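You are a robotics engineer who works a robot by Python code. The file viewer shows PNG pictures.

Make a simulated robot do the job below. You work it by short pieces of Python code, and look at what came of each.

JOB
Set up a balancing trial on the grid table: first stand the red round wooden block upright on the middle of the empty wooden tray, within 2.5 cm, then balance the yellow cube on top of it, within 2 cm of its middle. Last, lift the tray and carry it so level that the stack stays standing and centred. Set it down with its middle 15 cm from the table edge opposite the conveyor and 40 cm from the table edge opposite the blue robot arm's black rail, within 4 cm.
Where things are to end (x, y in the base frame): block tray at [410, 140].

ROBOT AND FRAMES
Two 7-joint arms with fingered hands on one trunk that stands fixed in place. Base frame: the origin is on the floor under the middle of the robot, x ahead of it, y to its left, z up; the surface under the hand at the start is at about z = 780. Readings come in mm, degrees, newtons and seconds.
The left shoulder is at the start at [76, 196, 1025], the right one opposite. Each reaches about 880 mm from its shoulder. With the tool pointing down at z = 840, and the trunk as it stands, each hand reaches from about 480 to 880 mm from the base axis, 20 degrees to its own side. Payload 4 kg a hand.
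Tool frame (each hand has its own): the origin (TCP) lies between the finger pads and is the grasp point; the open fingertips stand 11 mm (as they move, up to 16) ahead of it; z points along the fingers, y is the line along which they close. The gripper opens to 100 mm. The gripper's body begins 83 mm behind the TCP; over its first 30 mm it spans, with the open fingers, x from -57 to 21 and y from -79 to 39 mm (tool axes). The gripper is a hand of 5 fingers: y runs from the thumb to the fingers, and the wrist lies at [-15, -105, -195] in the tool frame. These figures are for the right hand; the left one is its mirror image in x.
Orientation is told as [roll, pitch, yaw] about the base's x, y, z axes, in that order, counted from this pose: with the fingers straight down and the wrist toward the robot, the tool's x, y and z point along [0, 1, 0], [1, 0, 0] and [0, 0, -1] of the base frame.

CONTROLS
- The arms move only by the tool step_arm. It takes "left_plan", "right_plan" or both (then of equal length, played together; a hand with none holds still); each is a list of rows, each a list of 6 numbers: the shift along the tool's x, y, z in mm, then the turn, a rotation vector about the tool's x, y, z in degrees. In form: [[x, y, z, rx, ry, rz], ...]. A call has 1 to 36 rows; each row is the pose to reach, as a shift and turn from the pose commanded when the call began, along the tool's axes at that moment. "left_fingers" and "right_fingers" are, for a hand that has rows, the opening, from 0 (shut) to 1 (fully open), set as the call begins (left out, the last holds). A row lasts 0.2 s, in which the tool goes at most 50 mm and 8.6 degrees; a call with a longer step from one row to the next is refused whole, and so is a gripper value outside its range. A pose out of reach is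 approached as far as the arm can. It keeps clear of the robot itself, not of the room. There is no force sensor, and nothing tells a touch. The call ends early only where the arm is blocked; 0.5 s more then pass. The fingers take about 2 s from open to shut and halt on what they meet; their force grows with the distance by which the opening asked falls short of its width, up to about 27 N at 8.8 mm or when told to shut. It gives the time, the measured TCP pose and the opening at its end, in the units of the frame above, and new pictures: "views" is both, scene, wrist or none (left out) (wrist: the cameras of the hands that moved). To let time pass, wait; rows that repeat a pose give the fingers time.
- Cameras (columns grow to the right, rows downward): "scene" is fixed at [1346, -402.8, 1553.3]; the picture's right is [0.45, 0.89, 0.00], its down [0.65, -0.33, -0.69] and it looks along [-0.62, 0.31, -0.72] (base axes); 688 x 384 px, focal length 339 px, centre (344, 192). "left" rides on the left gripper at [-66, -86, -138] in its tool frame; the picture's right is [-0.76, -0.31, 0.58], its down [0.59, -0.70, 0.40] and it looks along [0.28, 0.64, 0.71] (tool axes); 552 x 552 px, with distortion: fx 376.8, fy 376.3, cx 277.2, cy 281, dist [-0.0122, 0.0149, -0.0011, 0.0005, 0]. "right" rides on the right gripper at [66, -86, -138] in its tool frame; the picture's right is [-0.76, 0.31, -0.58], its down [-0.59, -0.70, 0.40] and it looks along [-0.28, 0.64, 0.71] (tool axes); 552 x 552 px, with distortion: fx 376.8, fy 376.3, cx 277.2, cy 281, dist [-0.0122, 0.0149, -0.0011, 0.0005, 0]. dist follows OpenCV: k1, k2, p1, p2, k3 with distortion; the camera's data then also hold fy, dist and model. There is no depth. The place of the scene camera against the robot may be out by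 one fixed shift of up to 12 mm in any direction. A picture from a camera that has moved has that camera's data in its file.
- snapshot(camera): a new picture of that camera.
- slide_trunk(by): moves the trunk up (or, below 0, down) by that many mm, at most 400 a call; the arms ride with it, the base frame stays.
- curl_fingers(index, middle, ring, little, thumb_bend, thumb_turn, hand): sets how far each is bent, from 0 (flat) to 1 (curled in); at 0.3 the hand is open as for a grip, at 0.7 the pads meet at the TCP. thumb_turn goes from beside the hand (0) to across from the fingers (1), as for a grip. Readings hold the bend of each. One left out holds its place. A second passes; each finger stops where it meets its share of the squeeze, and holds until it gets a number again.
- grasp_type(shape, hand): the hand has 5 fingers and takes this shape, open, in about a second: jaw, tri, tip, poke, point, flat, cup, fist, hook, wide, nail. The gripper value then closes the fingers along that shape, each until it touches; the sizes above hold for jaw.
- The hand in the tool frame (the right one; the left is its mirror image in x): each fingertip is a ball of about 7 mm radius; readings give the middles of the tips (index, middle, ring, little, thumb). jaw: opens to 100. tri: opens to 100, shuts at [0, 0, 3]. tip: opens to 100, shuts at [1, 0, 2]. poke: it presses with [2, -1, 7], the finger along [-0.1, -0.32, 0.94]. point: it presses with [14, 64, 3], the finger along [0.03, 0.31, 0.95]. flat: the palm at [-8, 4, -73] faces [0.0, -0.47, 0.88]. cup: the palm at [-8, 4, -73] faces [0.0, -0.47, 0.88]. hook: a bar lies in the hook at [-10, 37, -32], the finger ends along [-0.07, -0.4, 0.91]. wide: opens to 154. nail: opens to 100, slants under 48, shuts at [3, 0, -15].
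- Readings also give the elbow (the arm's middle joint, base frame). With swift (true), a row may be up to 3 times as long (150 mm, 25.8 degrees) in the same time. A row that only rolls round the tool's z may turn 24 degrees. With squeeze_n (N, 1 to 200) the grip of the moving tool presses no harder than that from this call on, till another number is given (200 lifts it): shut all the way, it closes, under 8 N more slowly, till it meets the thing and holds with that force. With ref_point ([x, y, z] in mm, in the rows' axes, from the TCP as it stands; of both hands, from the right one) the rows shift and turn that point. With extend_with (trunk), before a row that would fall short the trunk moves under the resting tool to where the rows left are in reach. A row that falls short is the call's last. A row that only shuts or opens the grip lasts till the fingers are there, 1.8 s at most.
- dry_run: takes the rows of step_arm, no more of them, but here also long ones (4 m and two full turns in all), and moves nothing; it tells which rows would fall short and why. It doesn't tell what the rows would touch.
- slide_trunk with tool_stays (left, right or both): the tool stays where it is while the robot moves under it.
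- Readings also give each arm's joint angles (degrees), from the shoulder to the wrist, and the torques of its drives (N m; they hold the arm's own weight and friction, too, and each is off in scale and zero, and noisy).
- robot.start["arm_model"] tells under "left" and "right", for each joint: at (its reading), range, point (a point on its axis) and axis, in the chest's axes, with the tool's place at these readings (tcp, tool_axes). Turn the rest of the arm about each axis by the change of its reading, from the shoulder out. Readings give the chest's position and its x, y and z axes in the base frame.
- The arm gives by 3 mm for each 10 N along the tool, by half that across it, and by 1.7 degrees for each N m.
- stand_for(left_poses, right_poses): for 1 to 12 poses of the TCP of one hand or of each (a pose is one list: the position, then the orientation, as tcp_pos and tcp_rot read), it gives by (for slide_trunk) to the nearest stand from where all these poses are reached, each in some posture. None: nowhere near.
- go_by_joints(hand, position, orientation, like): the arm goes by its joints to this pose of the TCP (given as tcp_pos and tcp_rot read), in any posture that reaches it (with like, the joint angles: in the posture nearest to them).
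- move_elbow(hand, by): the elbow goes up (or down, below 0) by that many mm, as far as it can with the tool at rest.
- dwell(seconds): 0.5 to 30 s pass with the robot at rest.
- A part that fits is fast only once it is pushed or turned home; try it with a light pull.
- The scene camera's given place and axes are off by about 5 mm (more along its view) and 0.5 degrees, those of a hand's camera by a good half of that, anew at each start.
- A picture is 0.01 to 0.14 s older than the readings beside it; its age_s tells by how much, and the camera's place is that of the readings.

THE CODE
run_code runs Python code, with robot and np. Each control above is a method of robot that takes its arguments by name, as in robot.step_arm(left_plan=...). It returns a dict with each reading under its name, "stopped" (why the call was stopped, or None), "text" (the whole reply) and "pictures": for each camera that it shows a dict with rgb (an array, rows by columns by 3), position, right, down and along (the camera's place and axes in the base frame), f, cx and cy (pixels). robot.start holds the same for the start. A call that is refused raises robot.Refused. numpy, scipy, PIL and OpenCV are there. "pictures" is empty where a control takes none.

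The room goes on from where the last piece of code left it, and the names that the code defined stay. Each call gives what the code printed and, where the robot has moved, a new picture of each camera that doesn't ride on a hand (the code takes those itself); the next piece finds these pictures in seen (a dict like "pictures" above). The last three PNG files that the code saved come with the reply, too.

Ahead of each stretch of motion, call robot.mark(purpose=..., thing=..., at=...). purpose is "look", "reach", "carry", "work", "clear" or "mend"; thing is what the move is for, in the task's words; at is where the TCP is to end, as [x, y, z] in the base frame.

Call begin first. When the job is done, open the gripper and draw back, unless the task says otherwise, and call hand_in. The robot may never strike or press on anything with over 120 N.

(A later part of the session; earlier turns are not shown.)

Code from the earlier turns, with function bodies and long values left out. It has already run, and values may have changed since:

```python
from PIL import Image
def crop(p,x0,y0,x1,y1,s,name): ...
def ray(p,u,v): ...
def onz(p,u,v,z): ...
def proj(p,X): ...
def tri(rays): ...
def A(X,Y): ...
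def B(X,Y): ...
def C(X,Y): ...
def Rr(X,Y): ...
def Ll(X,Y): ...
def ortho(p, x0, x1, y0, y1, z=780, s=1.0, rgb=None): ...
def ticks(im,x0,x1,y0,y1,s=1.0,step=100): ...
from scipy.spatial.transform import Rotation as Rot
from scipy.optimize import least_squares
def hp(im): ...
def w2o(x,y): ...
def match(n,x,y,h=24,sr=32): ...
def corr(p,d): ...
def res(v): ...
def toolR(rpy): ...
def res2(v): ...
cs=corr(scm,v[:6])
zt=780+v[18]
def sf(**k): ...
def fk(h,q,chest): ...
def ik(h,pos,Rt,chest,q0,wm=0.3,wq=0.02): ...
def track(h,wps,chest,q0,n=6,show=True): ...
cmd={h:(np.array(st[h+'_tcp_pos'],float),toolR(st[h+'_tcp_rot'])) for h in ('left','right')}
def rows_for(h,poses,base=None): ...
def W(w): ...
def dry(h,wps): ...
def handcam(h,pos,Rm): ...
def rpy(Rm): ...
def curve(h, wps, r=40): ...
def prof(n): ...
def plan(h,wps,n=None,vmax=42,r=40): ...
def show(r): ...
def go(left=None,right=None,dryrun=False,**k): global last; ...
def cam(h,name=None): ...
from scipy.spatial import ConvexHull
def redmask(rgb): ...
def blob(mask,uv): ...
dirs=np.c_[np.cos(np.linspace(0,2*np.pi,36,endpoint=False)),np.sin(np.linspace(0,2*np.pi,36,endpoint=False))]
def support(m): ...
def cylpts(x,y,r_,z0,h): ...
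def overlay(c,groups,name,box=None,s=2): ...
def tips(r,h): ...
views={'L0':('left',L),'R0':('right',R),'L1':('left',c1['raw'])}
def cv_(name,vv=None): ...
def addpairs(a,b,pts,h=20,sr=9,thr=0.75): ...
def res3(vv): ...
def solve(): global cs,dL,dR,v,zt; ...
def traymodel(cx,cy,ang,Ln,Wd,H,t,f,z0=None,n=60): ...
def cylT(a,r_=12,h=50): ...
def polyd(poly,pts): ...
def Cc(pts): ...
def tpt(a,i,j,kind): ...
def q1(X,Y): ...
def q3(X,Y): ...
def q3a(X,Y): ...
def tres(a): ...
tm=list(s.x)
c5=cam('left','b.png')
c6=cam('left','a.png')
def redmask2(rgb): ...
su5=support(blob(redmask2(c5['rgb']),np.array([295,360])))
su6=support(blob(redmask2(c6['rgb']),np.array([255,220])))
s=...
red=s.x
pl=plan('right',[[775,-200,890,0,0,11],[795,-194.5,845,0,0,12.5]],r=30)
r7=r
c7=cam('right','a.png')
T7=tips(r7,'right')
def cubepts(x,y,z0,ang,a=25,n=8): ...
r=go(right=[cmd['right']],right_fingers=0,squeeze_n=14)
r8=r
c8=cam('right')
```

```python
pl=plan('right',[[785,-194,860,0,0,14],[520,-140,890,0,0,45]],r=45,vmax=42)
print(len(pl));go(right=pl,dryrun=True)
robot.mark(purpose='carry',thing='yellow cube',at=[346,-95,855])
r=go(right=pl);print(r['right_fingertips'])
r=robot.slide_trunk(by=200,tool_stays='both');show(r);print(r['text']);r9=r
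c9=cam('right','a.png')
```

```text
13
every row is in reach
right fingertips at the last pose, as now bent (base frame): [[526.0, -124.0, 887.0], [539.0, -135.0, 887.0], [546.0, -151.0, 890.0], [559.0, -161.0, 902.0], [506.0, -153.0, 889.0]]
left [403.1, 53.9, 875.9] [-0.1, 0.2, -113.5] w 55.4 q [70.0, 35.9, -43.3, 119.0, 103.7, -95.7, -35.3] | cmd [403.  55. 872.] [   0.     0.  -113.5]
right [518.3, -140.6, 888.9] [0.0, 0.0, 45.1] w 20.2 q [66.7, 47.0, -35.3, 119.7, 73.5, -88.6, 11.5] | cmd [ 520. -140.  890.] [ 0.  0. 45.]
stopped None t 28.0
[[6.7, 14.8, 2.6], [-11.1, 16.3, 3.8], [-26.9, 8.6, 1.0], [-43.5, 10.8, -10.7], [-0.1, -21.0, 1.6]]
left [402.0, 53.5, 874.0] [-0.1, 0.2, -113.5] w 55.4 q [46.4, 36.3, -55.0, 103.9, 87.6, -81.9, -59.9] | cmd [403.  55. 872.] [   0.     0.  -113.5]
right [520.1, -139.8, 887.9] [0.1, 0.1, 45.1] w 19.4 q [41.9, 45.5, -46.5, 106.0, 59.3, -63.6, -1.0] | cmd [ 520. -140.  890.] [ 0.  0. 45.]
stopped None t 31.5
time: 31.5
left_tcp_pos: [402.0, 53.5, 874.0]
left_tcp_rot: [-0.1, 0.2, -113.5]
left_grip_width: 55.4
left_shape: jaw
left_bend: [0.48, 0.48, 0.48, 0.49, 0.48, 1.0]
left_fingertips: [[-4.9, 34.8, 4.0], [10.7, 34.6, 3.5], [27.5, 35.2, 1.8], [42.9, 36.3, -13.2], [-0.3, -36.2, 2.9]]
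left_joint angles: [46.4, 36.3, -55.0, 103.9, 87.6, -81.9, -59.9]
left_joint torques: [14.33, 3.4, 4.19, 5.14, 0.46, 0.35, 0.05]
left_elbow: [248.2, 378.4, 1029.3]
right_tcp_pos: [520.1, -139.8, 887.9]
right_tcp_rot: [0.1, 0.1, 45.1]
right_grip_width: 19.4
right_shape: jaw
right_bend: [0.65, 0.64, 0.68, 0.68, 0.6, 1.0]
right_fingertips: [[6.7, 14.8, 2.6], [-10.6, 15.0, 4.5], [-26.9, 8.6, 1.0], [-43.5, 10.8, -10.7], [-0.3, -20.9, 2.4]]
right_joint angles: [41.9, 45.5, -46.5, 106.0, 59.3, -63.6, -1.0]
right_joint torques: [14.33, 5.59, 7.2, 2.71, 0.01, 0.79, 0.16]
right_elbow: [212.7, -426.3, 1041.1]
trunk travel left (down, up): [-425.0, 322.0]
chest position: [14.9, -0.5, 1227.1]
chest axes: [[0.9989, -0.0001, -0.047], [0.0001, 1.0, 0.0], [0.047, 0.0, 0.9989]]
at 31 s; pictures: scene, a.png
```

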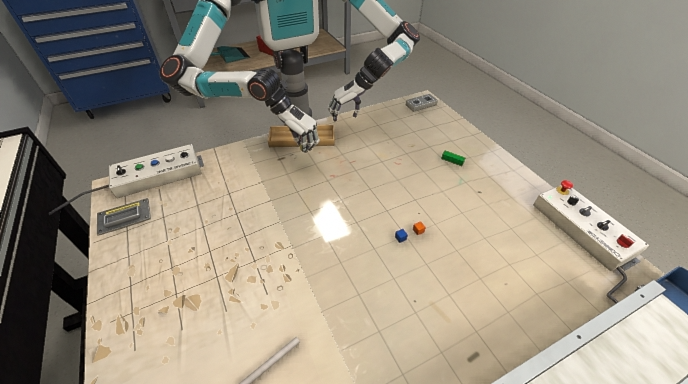

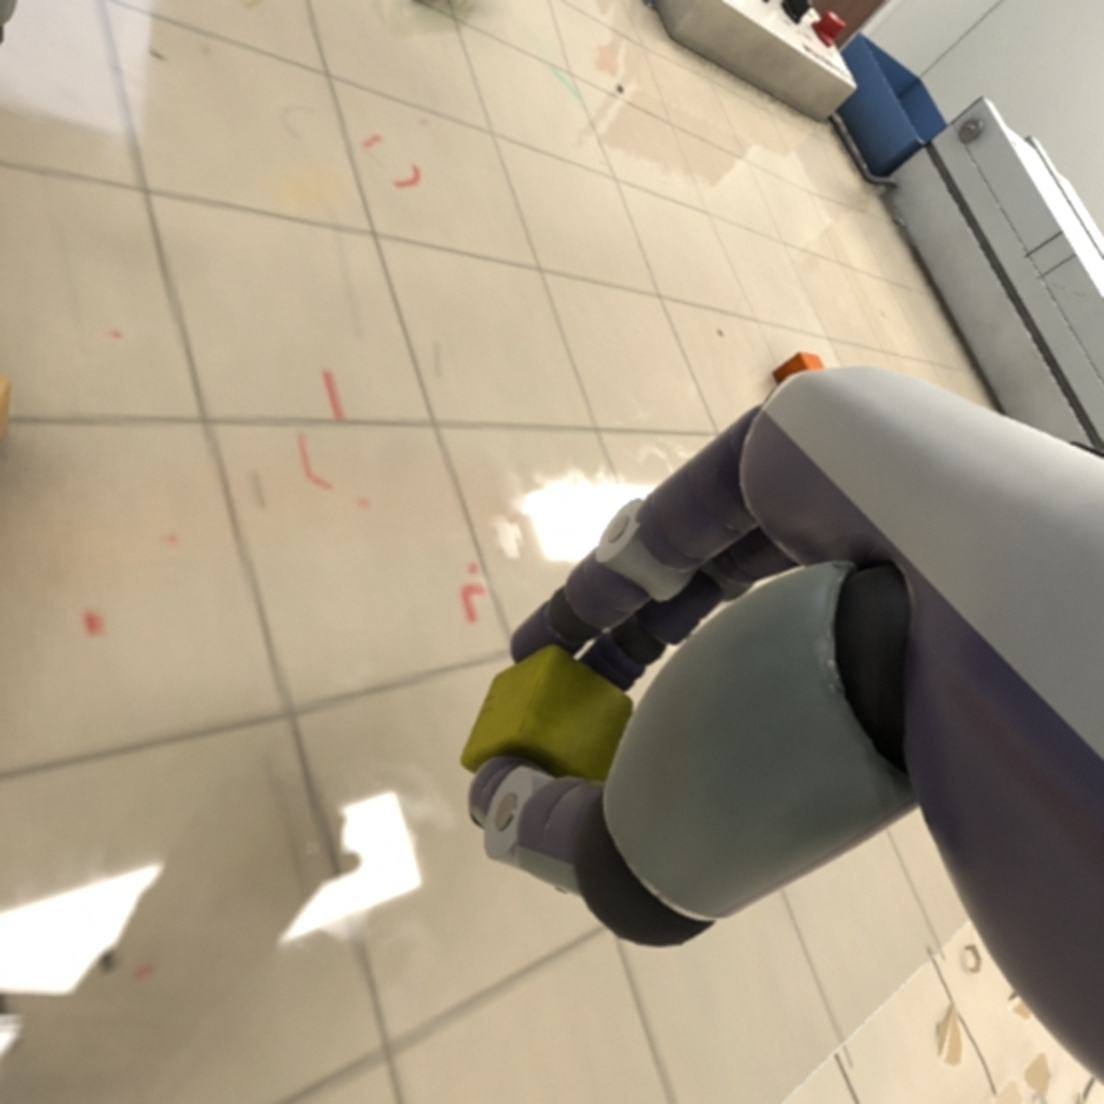

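```python
pl=plan('right',[[350,-93,890,0,0,66],[342,-91,874,0,0,66.5]],r=20,vmax=34)
print(len(pl));go(right=pl,dryrun=True)
robot.mark(purpose='carry',thing='yellow cube',at=[342,-91,854])
r=go(right=pl);print(r['right_fingertips']);r10=r
c10=cam('right');c11=cam('left');c12=cam('scene')
Rm=toolR(r['right_tcp_rot']);cc=np.array(r['right_tcp_pos'])+Rm@[-5.5,-2.7,4.3];print(cc)
G=[cubepts(cc[0],cc[1],cc[2]-12.5,66.5),cylpts(*red)[::3]]
overlay(c10,G,'a.png',(130,260,360,490),4)
overlay(c11,G,'b.png',(130,90,330,290),5)
Image.fromarray(c10['rgb']).save('c.png')
```

```text
9
every row is in reach
right fingertips at the last pose, as now bent (base frame): [[340.0, -76.0, 870.0], [357.0, -82.0, 869.0], [370.0, -94.0, 872.0], [385.0, -98.0, 884.0], [333.0, -111.0, 870.0]]
left [402.3, 53.8, 875.9] [-0.1, 0.2, -113.5] w 55.4 q [46.5, 36.3, -55.0, 104.0, 87.7, -82.0, -59.8] | cmd [403.  55. 872.] [   0.     0.  -113.5]
right [340.3, -92.5, 872.1] [-0.1, 0.1, 66.6] w 19.4 q [29.2, 55.3, -50.8, 132.8, 57.3, -60.9, -4.2] | cmd [342. -91. 874.] [ 0.   0.  66.5]
stopped None t 33.5
[[6.7, 14.8, 2.6], [-10.6, 15.0, 4.5], [-26.9, 8.6, 1.0], [-43.5, 10.8, -10.7], [1.1, -21.0, 2.5]]
[344.3 -97.2 867.8]
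at 34 s; pictures: scene, a.png, b.png, c.png
```

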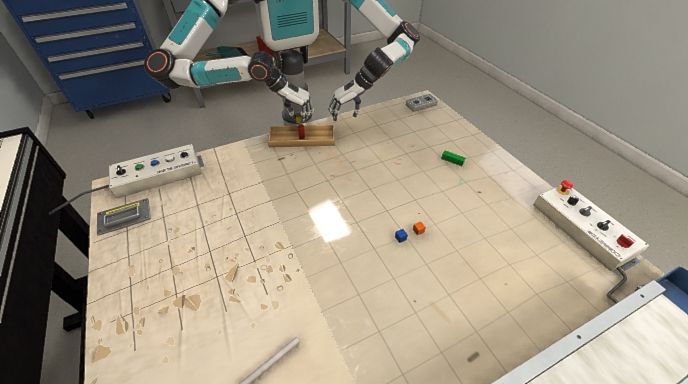

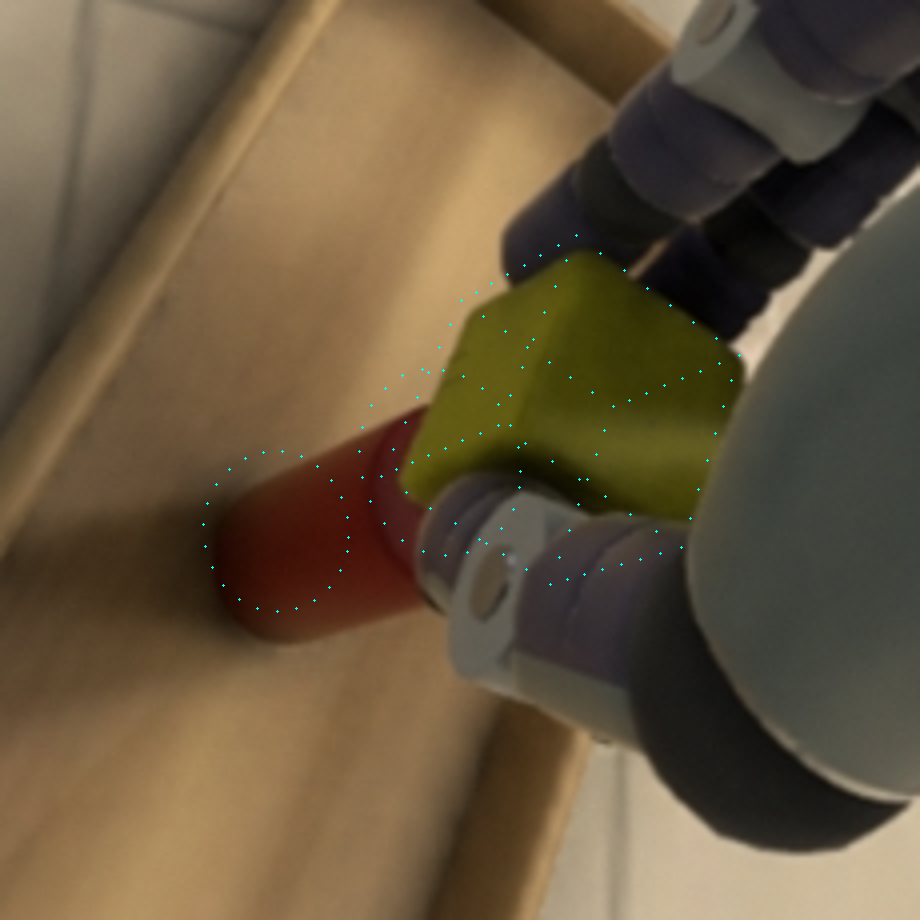

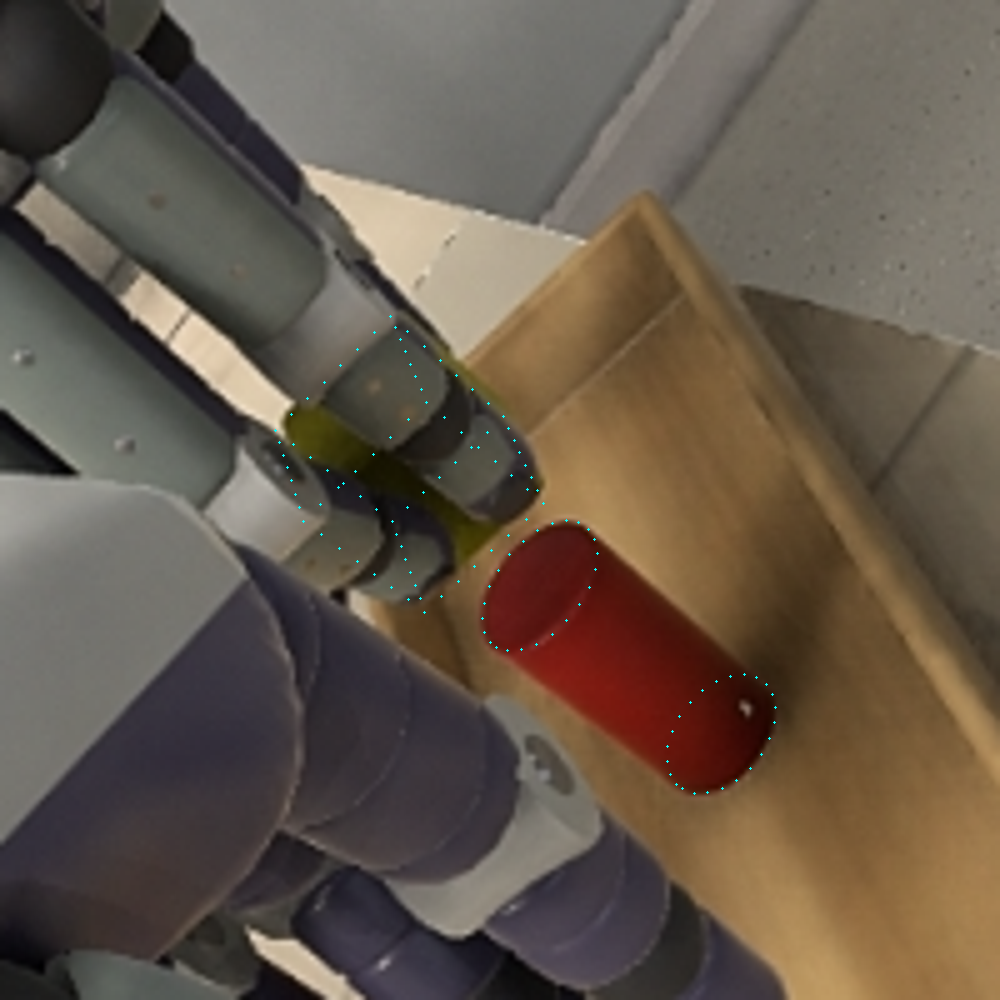

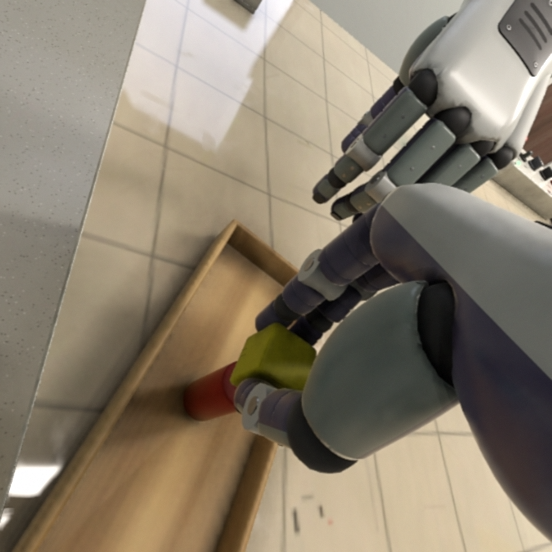

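```python
def bright(c,g=0.6):
    q=dict(c);q['rgb']=(255*(c['rgb']/255.)**g).astype(np.uint8);return q
crop(bright(c10),170,310,330,430,8,'a.png')
crop(bright(c8),220,310,330,400,10,'b.png')
crop(bright(c11),175,145,295,255,9,'c.png')
```

```text
at 34 s; pictures: a.png, b.png, c.png
```

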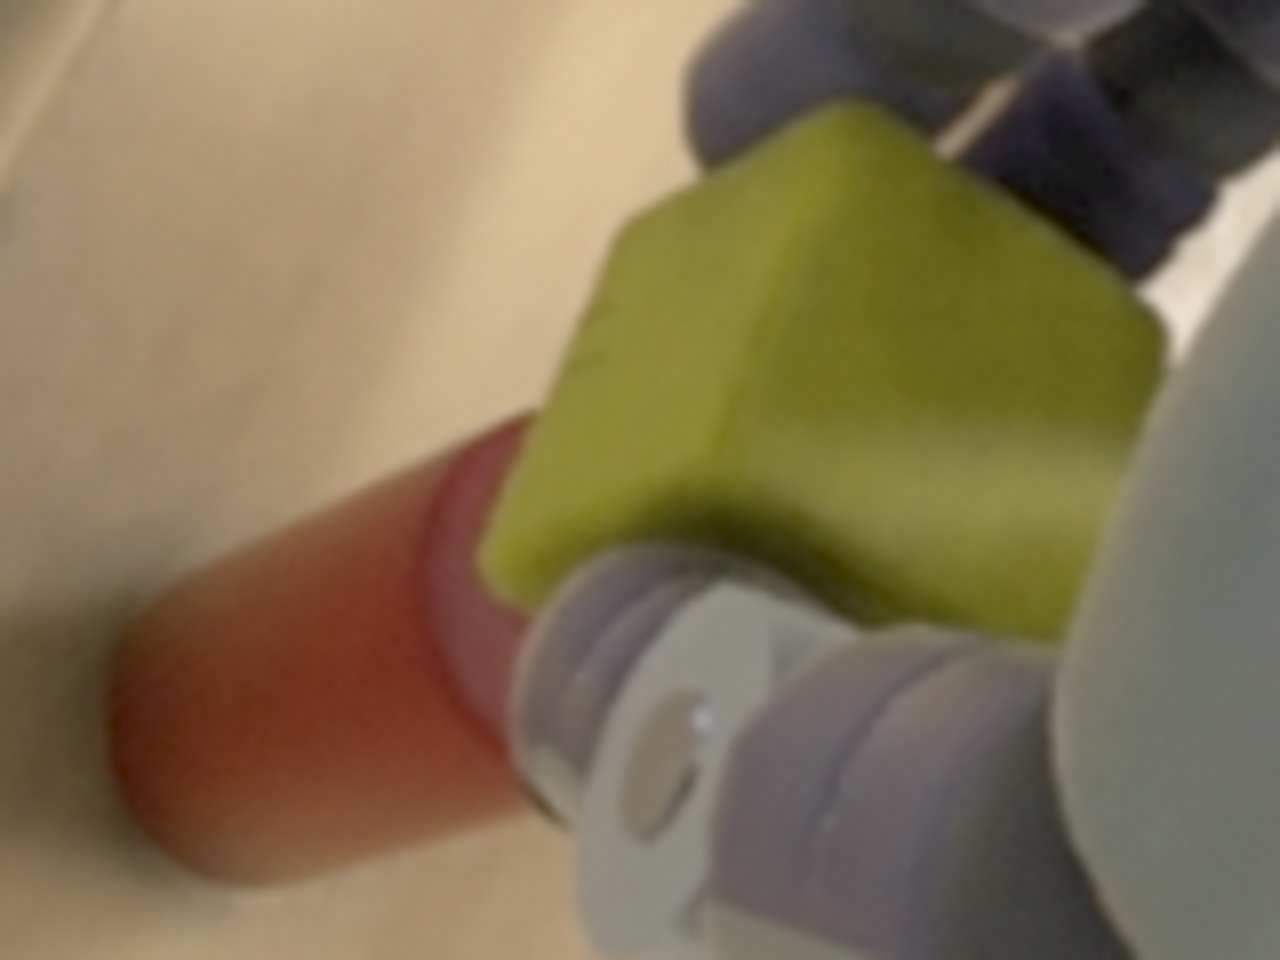

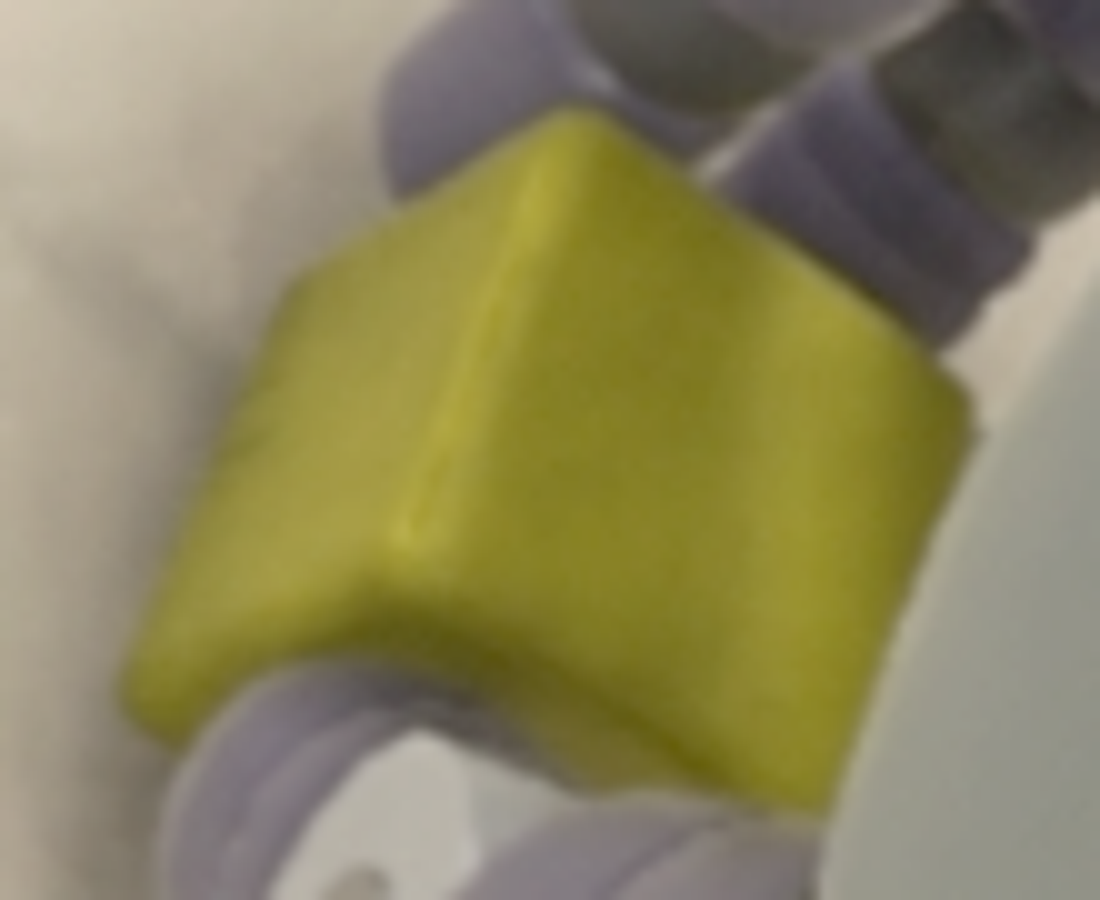

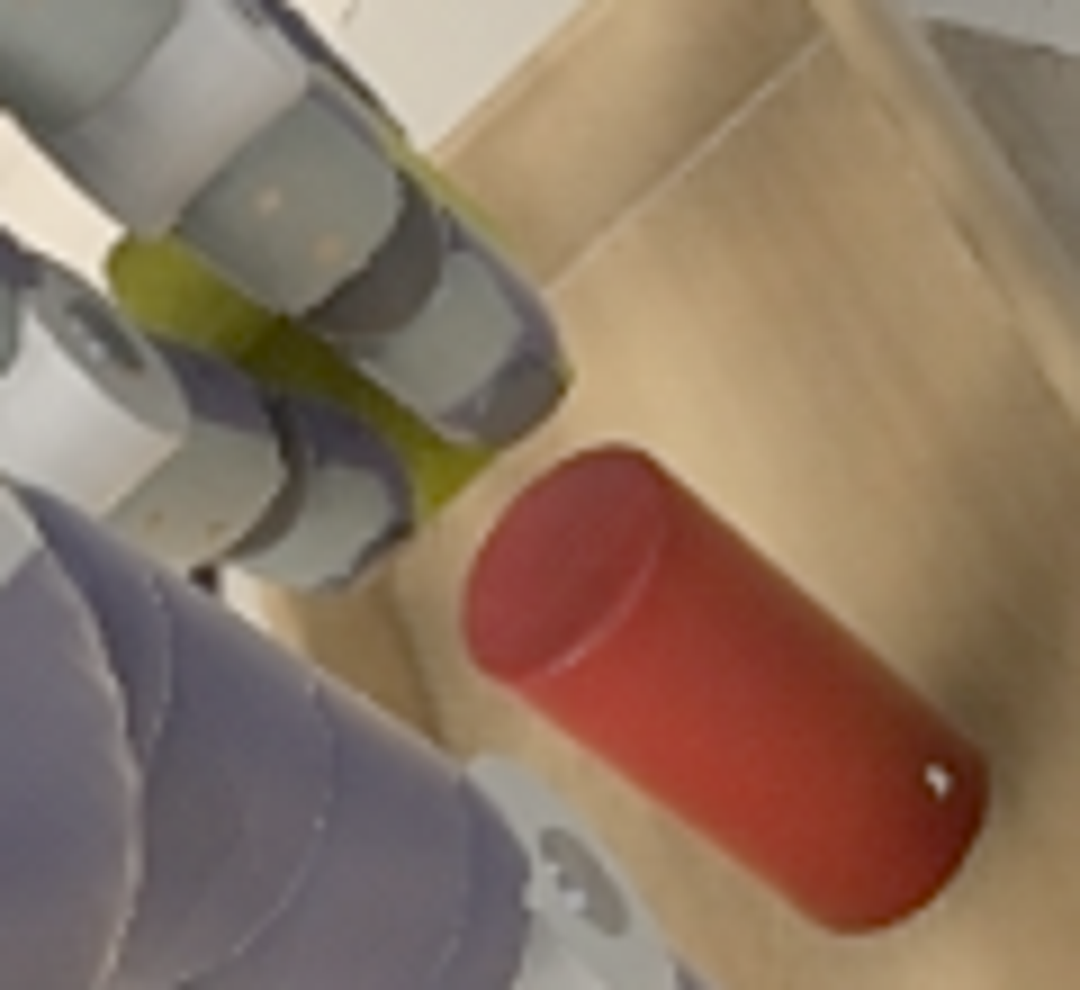

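```python
def rcube(c,Rm,a=25,rr=1.2):
    k=np.array([[i,j,l] for i in(-1,1) for j in(-1,1) for l in (-1,1)])*(a/2-rr)
    g=np.random.RandomState(0).randn(150,3);g=rr*g/np.linalg.norm(g,axis=1)[:,None]
    return (k[:,None]+g[None]).reshape(-1,3)@Rm.T+c
def sil(c,X,pts):
    uv=proj(c,X);return polyd(uv[ConvexHull(uv).vertices],pts)
def nls(f,x0,e=0.05):
    n=len(x0);return least_squares(f,x0,jac=lambda a:np.array([(f(a+e*d)-f(a-e*d))/(2*e) for d in np.eye(n)]).T,loss='soft_l1')
pa=lambda p:np.array(p)/8+[170,310]-.5
pb=lambda p:np.array(p)/10+[220,310]-.5
pc=lambda p:np.array(p)/9+[175,145]-.5
cubeR=pa([(650,205),(800,117),(900,122),(1120,285),(600,270),(510,485),(478,565),(510,603),(1168,345)])
cylR=pa([(200,568),(400,472),(510,418),(108,720),(150,835),(240,885),(400,850),(500,820)])
cylRtop=pa([(428,520),(425,590),(450,690),(490,740)])
cubeL=pc([(108,265),(125,237),(430,520),(480,470),(572,380),(430,163),(500,228)])
cylL=pc([(465,610),(500,525),(610,443),(700,498),(900,685),(990,790),(950,885),(860,935),(700,832),(520,695)])
cubeR8=pb([(330,255),(520,130),(630,130),(920,345),(260,340),(160,595),(117,690),(155,740),(975,420)])
R8=toolR(r8['right_tcp_rot']);R10=toolR(r10['right_tcp_rot'])
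s8=nls(lambda a:sil(c8,rcube(np.array([a[0],a[1],zt+12.5]),Rot.from_euler('z',a[2],degrees=True).as_matrix()),cubeR8),np.array([795,-198,12.5]))
print('on table',s8.x,s8.fun,'in tool',R8.T@(np.array([*s8.x[:2],zt+12.5])-r8['right_tcp_pos']))
def f(a):
    cu,rv,cy,off=a[:3],a[3:6],a[6:9],a[9:12]   # in the right camera's frame; off: right frame -> left frame
    Rc=Rot.from_rotvec(np.radians(rv)).as_matrix()@Rot.from_euler('z',66.6,degrees=True).as_matrix()
    X=rcube(cu,Rc);b,t=cylT(np.r_[cy,0,0],12.1,50.2);Y=np.r_[b,t]
    tool=R10.T@(cu-r10['right_tcp_pos'])
    return np.r_[sil(c10,X,cubeR)/.5,sil(c10,Y,cylR)/.5,polyd(proj(c10,t),cylRtop)/1.2,sil(c11,X+off,cubeL)/.5,sil(c11,Y+off,cylL)/.4,
                 rv/3,off/4,(tool[2]-4.3)/1.0,(cy[2]+off[2]-787.2)/1.0]
s=nls(f,np.r_[cc,0,0,0,red[0],red[1],red[3],0,0,0]);a=s.x
print('cube',a[:3],'rot',a[3:6],'cyl',a[6:9],'off',a[9:],'tool',R10.T@(a[:3]-r10['right_tcp_pos']));print(s.fun)
print('move needed',np.r_[a[6:8]-a[:2],a[8]+50.2-(a[2]-12.5)])
cov=np.linalg.inv(s.jac.T@s.jac);Dm=np.zeros((3,12));Dm[:,6:9]=np.eye(3);Dm[:,:3]=-np.eye(3);print(np.sqrt(np.diag(Dm@cov@Dm.T)))
afit=a
```

```text
on table [ 794.  -200.3   13.5] [ 0.7 -0.9 -1.3 -0.3 -0.3  0.2 -0.5 -1.4 -0.8] in tool [-6.4 -3.3  4.3]
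cube [344.1 -98.7 870.4] rot [-0.6 -0.   1. ] cyl [347.9 -99.9 787.4] off [-1.9  3.2 -0.9] tool [-6.  -4.2  1.7]
[-0.3 -0.7 -1.2  0.5  0.1  0.2  0.1 -1.  -0.1 -0.4 -0.2 -0.3  0.5  0.4 -0.2 -0.6 -0.5 -0.3  0.2 -0.3 -0.2  0.5  0.5 -0.1  0.5  0.8  0.2  0.4  0.2  0.4 -0.8
 -0.4  2.3  0.  -0.3 -0.2  0.2  0.3 -0.2 -0.   0.3 -0.5  0.8 -0.2 -2.6 -0.7]
move needed [  3.7  -1.2 -20.3]
[0.2 0.3 0.4]
at 34 s; pictures: none, as the robot has not moved
```

```python
robot.mark(purpose='carry',thing='yellow cube',at=[344,-93.5,853])
r=go(right=plan('right',[[344.4,-93.3,864,0,0,66.5],[344.4,-93.3,853.3,0,0,66.5]],n=7,r=5));print(r['right_fingertips']);r13=r
c13=cam('right');c14=cam('left')
crop(bright(c13),170,310,330,430,8,'a.png')
crop(bright(c14),175,145,295,255,9,'c.png')
```

```text
left [402.4, 54.0, 876.0] [-0.1, 0.2, -113.5] w 55.4 q [46.5, 36.3, -55.0, 104.0, 87.7, -82.0, -59.8] | cmd [403.  55. 872.] [   0.     0.  -113.5]
right [343.6, -94.6, 853.4] [0.0, 0.1, 66.6] w 19.4 q [27.5, 55.0, -51.7, 130.6, 56.1, -58.6, -5.9] | cmd [344.4 -93.3 853.3] [ 0.   0.  66.5]
stopped None t 35.5
[[6.7, 14.8, 2.6], [-10.6, 15.0, 4.5], [-26.9, 8.6, 1.0], [-43.5, 10.8, -10.7], [1.1, -21.0, 2.5]]
at 36 s; pictures: scene, a.png, c.png
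```

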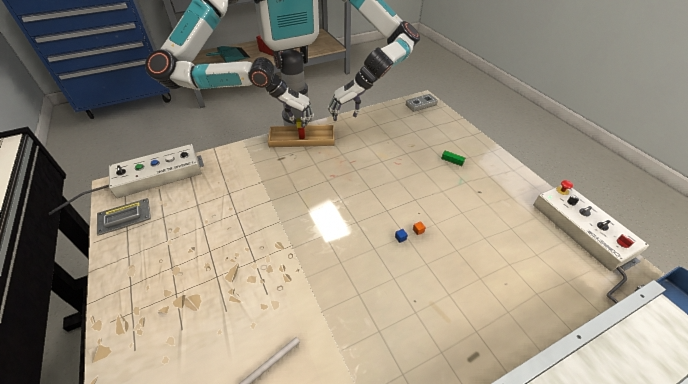

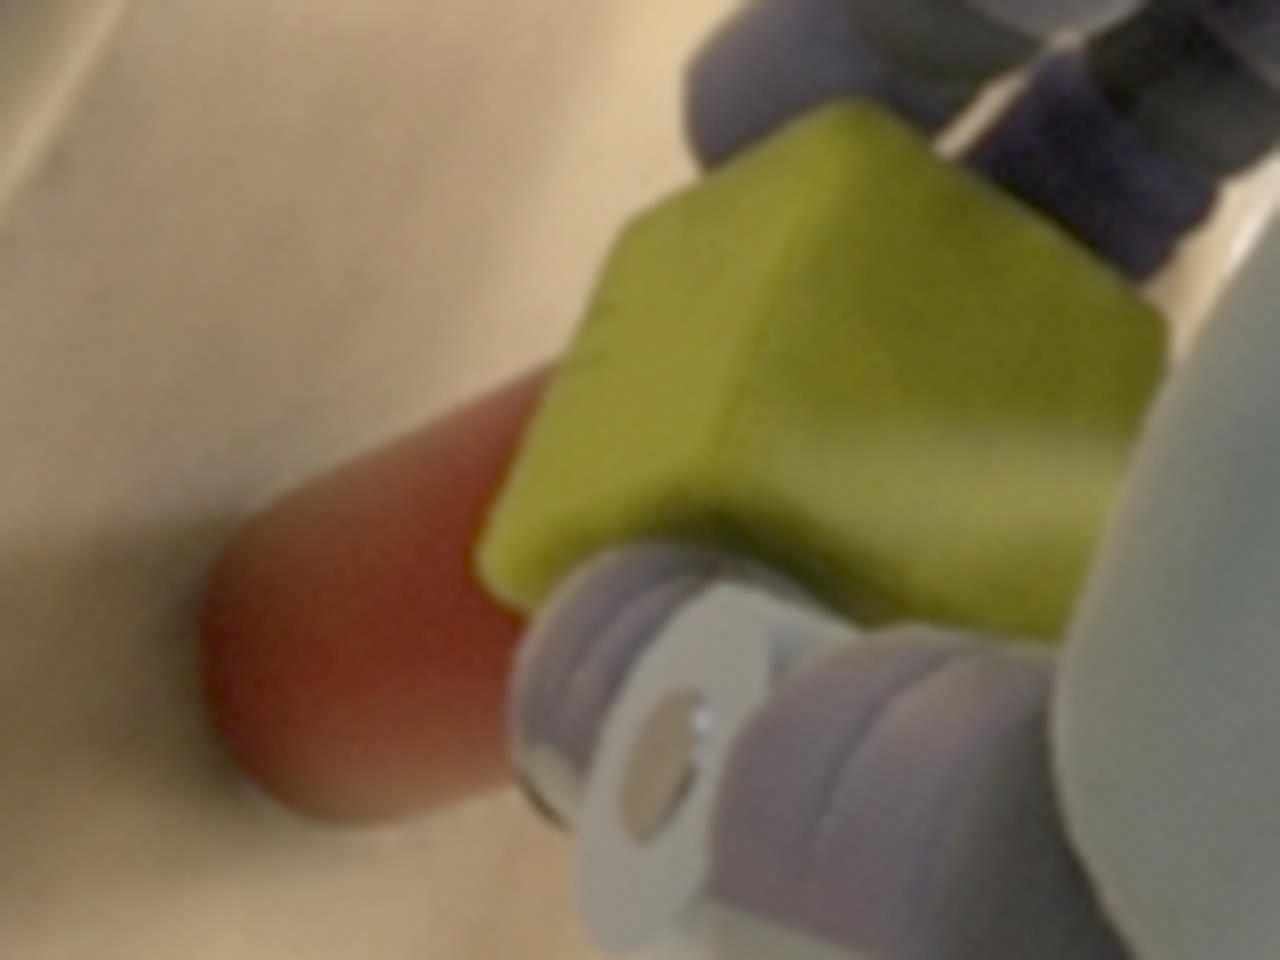

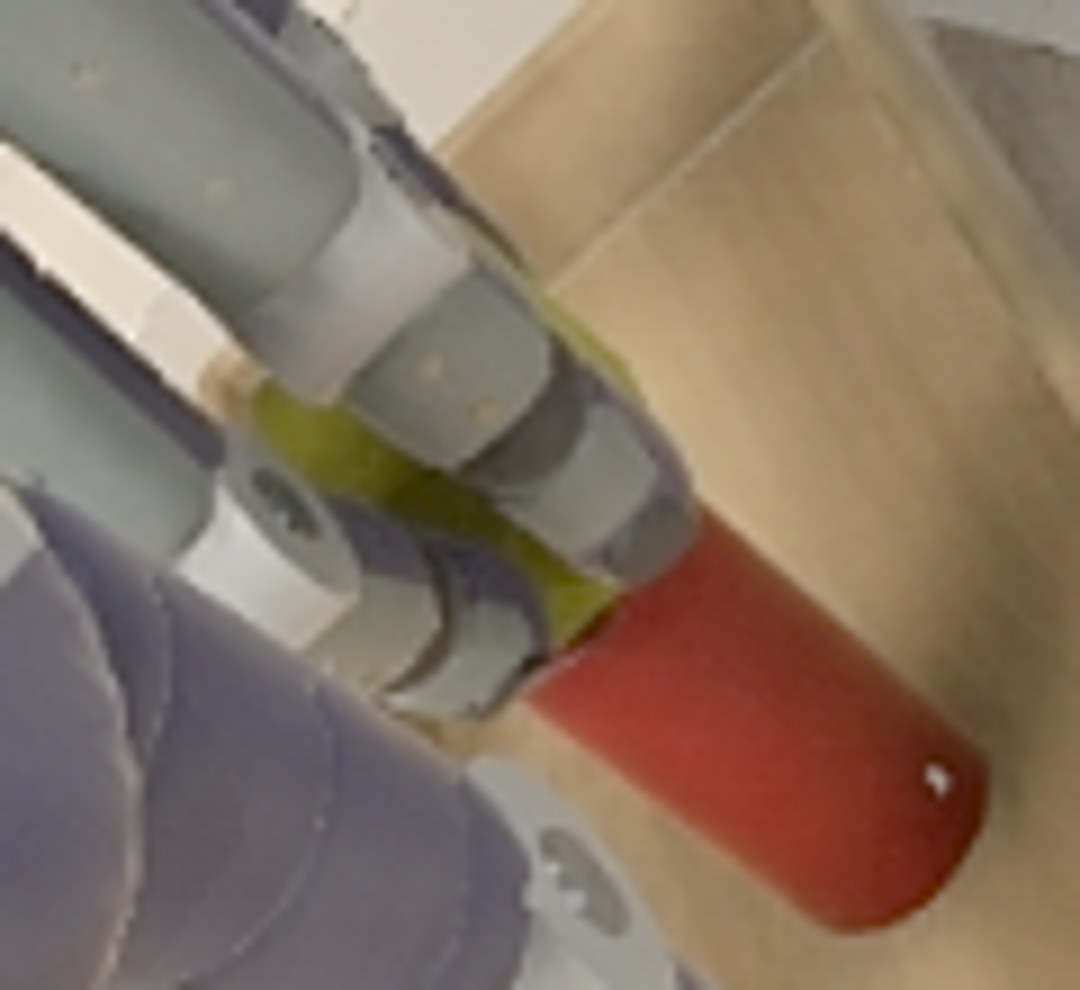

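```python
r=go(right=plan('right',[[344.4,-93.1,851.6,0,0,66.5]],n=2));print(r['right_fingertips'])
crop(bright(cam('left')),175,145,295,255,9,'b.png')
robot.mark(purpose='clear',thing='yellow cube',at=[344,-93,851.6])
r=go(right=[cmd['right']],right_fingers=0.5);print(r['right_fingertips']);r15=r
c15=cam('right');c16=cam('left')
crop(bright(c15),170,280,330,440,6,'a.png')
crop(bright(c16),175,145,295,255,9,'c.png')
```

```text
left [402.1, 54.0, 876.1] [-0.1, 0.2, -113.5] w 55.4 q [46.5, 36.3, -55.0, 104.0, 87.7, -82.0, -59.8] | cmd [403.  55. 872.] [   0.     0.  -113.5]
right [344.0, -94.3, 852.9] [-0.1, 0.0, 66.6] w 20.0 q [27.5, 54.9, -51.8, 130.4, 56.0, -58.5, -6.0] | cmd [344.4 -93.1 851.6] [ 0.   0.  66.5]
stopped None t 36.2
[[6.7, 14.8, 2.6], [-10.6, 15.0, 4.5], [-26.9, 8.6, 1.0], [-43.5, 10.8, -10.7], [1.1, -21.0, 2.5]]
left [402.4, 54.0, 876.0] [-0.1, 0.2, -113.5] w 55.4 q [46.5, 36.3, -55.0, 104.0, 87.7, -82.0, -59.8] | cmd [403.  55. 872.] [   0.     0.  -113.5]
right [343.5, -93.9, 850.6] [0.0, 0.1, 66.6] w 49.9 q [27.4, 54.9, -51.9, 130.3, 55.9, -58.3, -6.1] | cmd [344.4 -93.1 851.6] [ 0.   0.  66.5]
stopped None t 38.1
[[6.1, 32.1, 3.8], [-11.4, 31.9, 3.6], [-27.5, 32.1, 1.6], [-42.6, 32.5, -13.5], [-0.2, -33.2, 3.4]]
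at 38 s; pictures: scene, b.png, a.png, c.png
```

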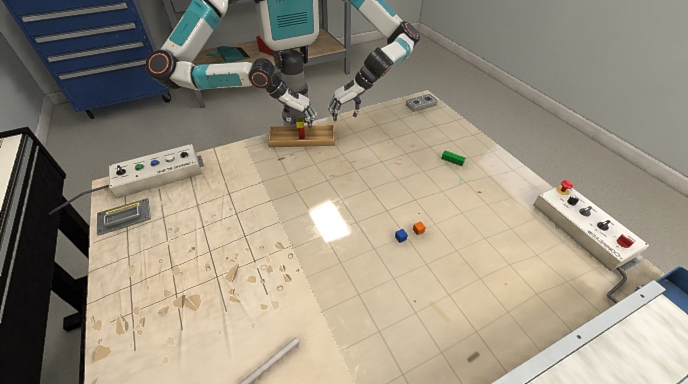

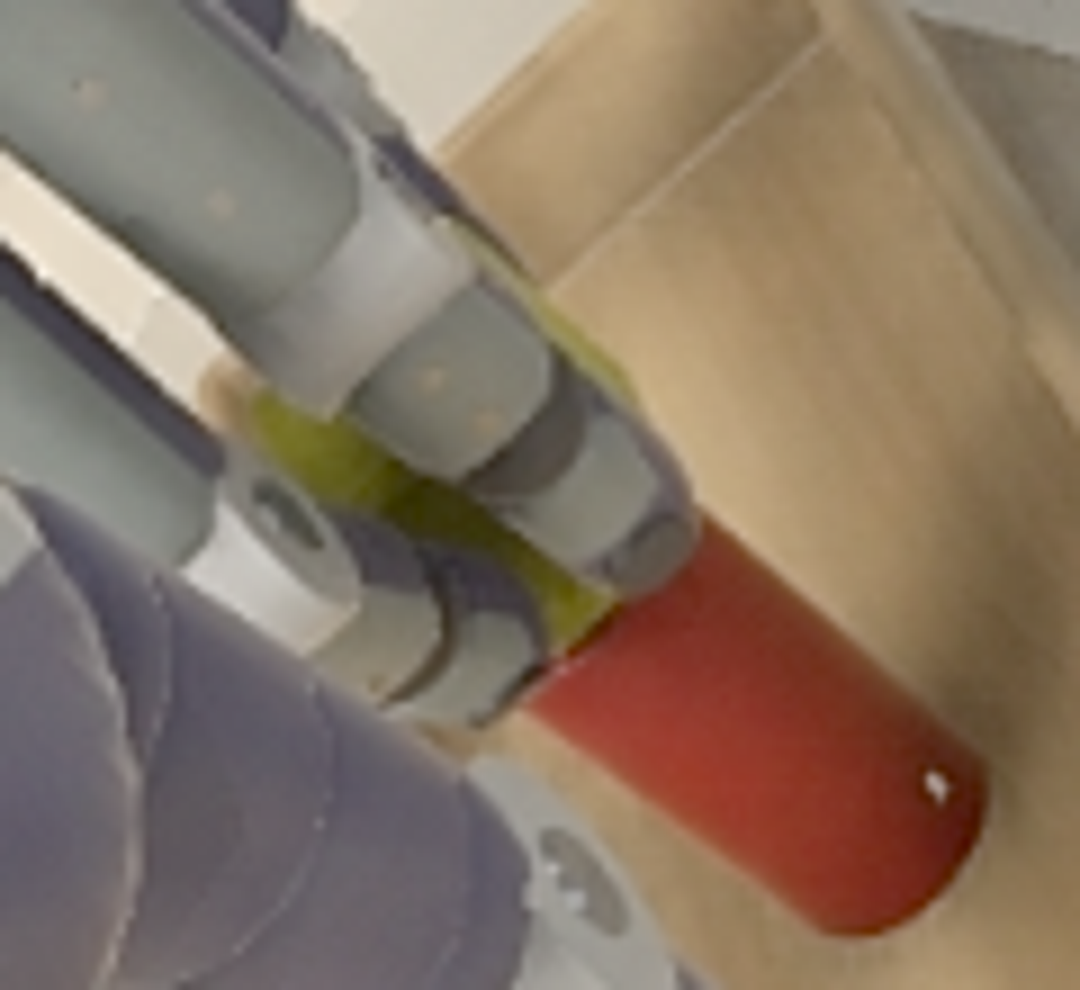

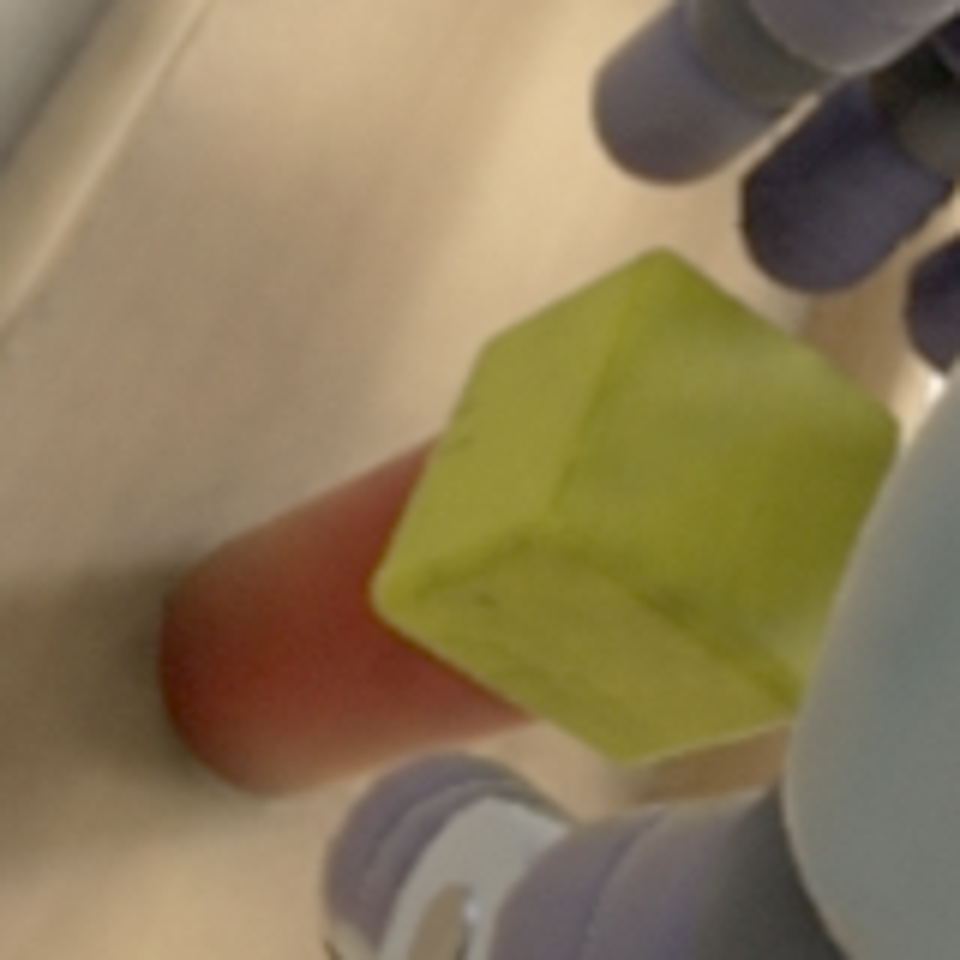

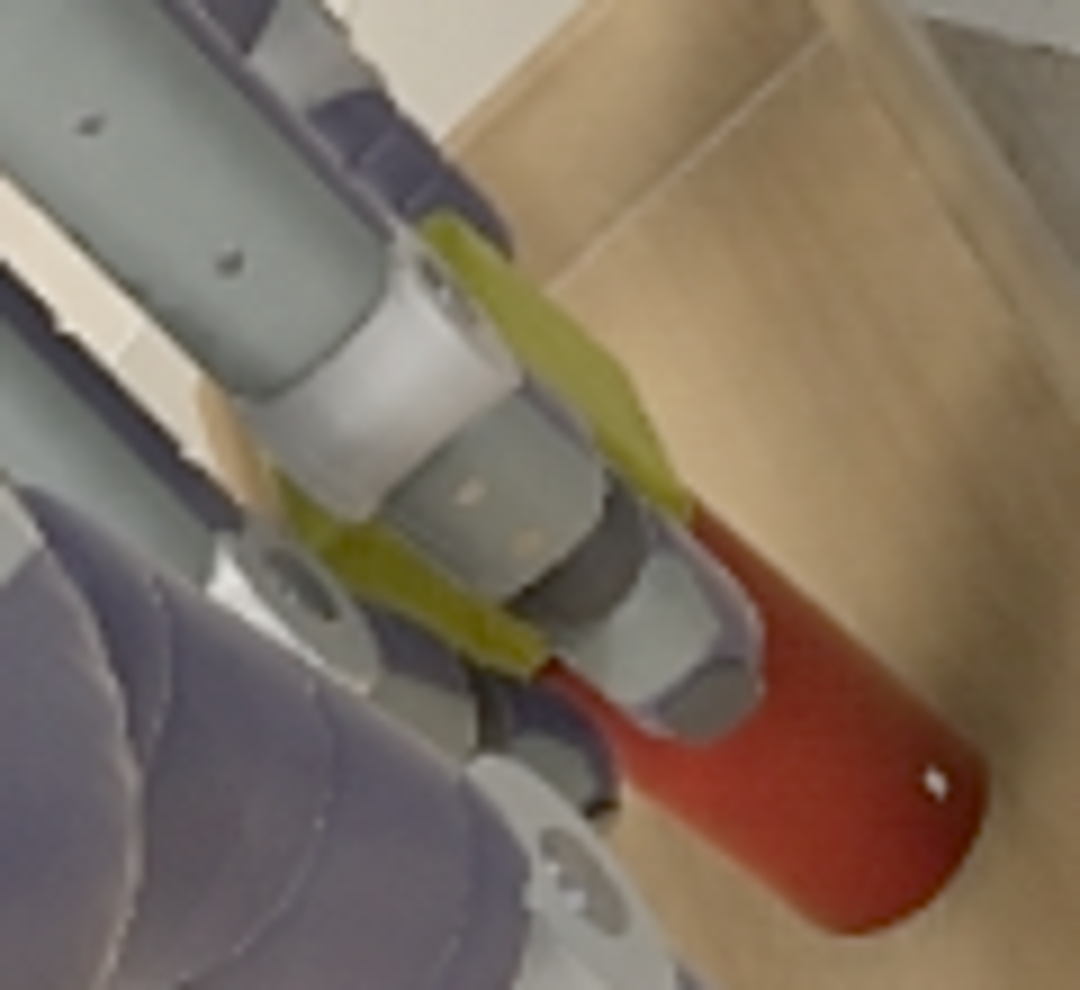

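```python
ang=66.5;u=np.array([np.cos(np.radians(ang)),np.sin(np.radians(ang))]);wf=np.array([u[1],-u[0]])
cenR=np.array([347.6,-97.0])+[1.9,-3.2]
gR=cenR-u*116-wf*10;print(gR)
pl=plan('right',[[344.4,-93.1,896,0,0,66.5],[*(gR+u*15),896,0,0,66.5],[*gR,838,0,0,66.5]],r=22,vmax=30)
print(len(pl),np.array([p for p,_ in pl]));go(right=pl,dryrun=True)
robot.mark(purpose='reach',thing='wooden tray',at=[float(gR[0]),float(gR[1]),802])
r=go(right=pl);r17=r
c17=cam('right');c18=cam('left')
overlay(c17,traymodel(*tm),'a.png',(60,100,420,520),3)
overlay(c18,traymodel(*tm),'b.png',(180,110,400,390),4)
```

```text
[ 294.1 -202.6]
11 [[ 344.4  -93.1  855.6]
 [ 344.4  -93.1  867.1]
 [ 343.6  -94.9  885.1]
 [ 335.6 -112.2  896. ]
 [ 324.3 -136.4  896. ]
 [ 312.6 -161.7  896. ]
 [ 301.9 -184.9  890.8]
 [ 297.4 -194.8  870.7]
 [ 295.6 -199.   853. ]
 [ 294.5 -201.7  841.8]
 [ 294.1 -202.6  838. ]]
every row is in reach
right fingertips at the last pose, as now bent (base frame): [[301.0, -171.0, 833.0], [316.0, -178.0, 833.0], [331.0, -185.0, 836.0], [346.0, -190.0, 850.0], [280.0, -233.0, 834.0]]
left [402.3, 53.9, 876.0] [-0.1, 0.2, -113.5] w 55.4 q [46.5, 36.3, -54.9, 104.0, 87.7, -82.0, -59.8] | cmd [403.  55. 872.] [   0.     0.  -113.5]
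right [293.1, -203.0, 835.6] [0.0, 0.1, 66.6] w 50.2 q [14.9, 79.5, -49.4, 132.5, 68.9, -36.0, -20.7] | cmd [ 294.1 -202.6  838. ] [ 0.   0.  66.5]
stopped None t 40.7
at 41 s; pictures: scene, a.png, b.png
```

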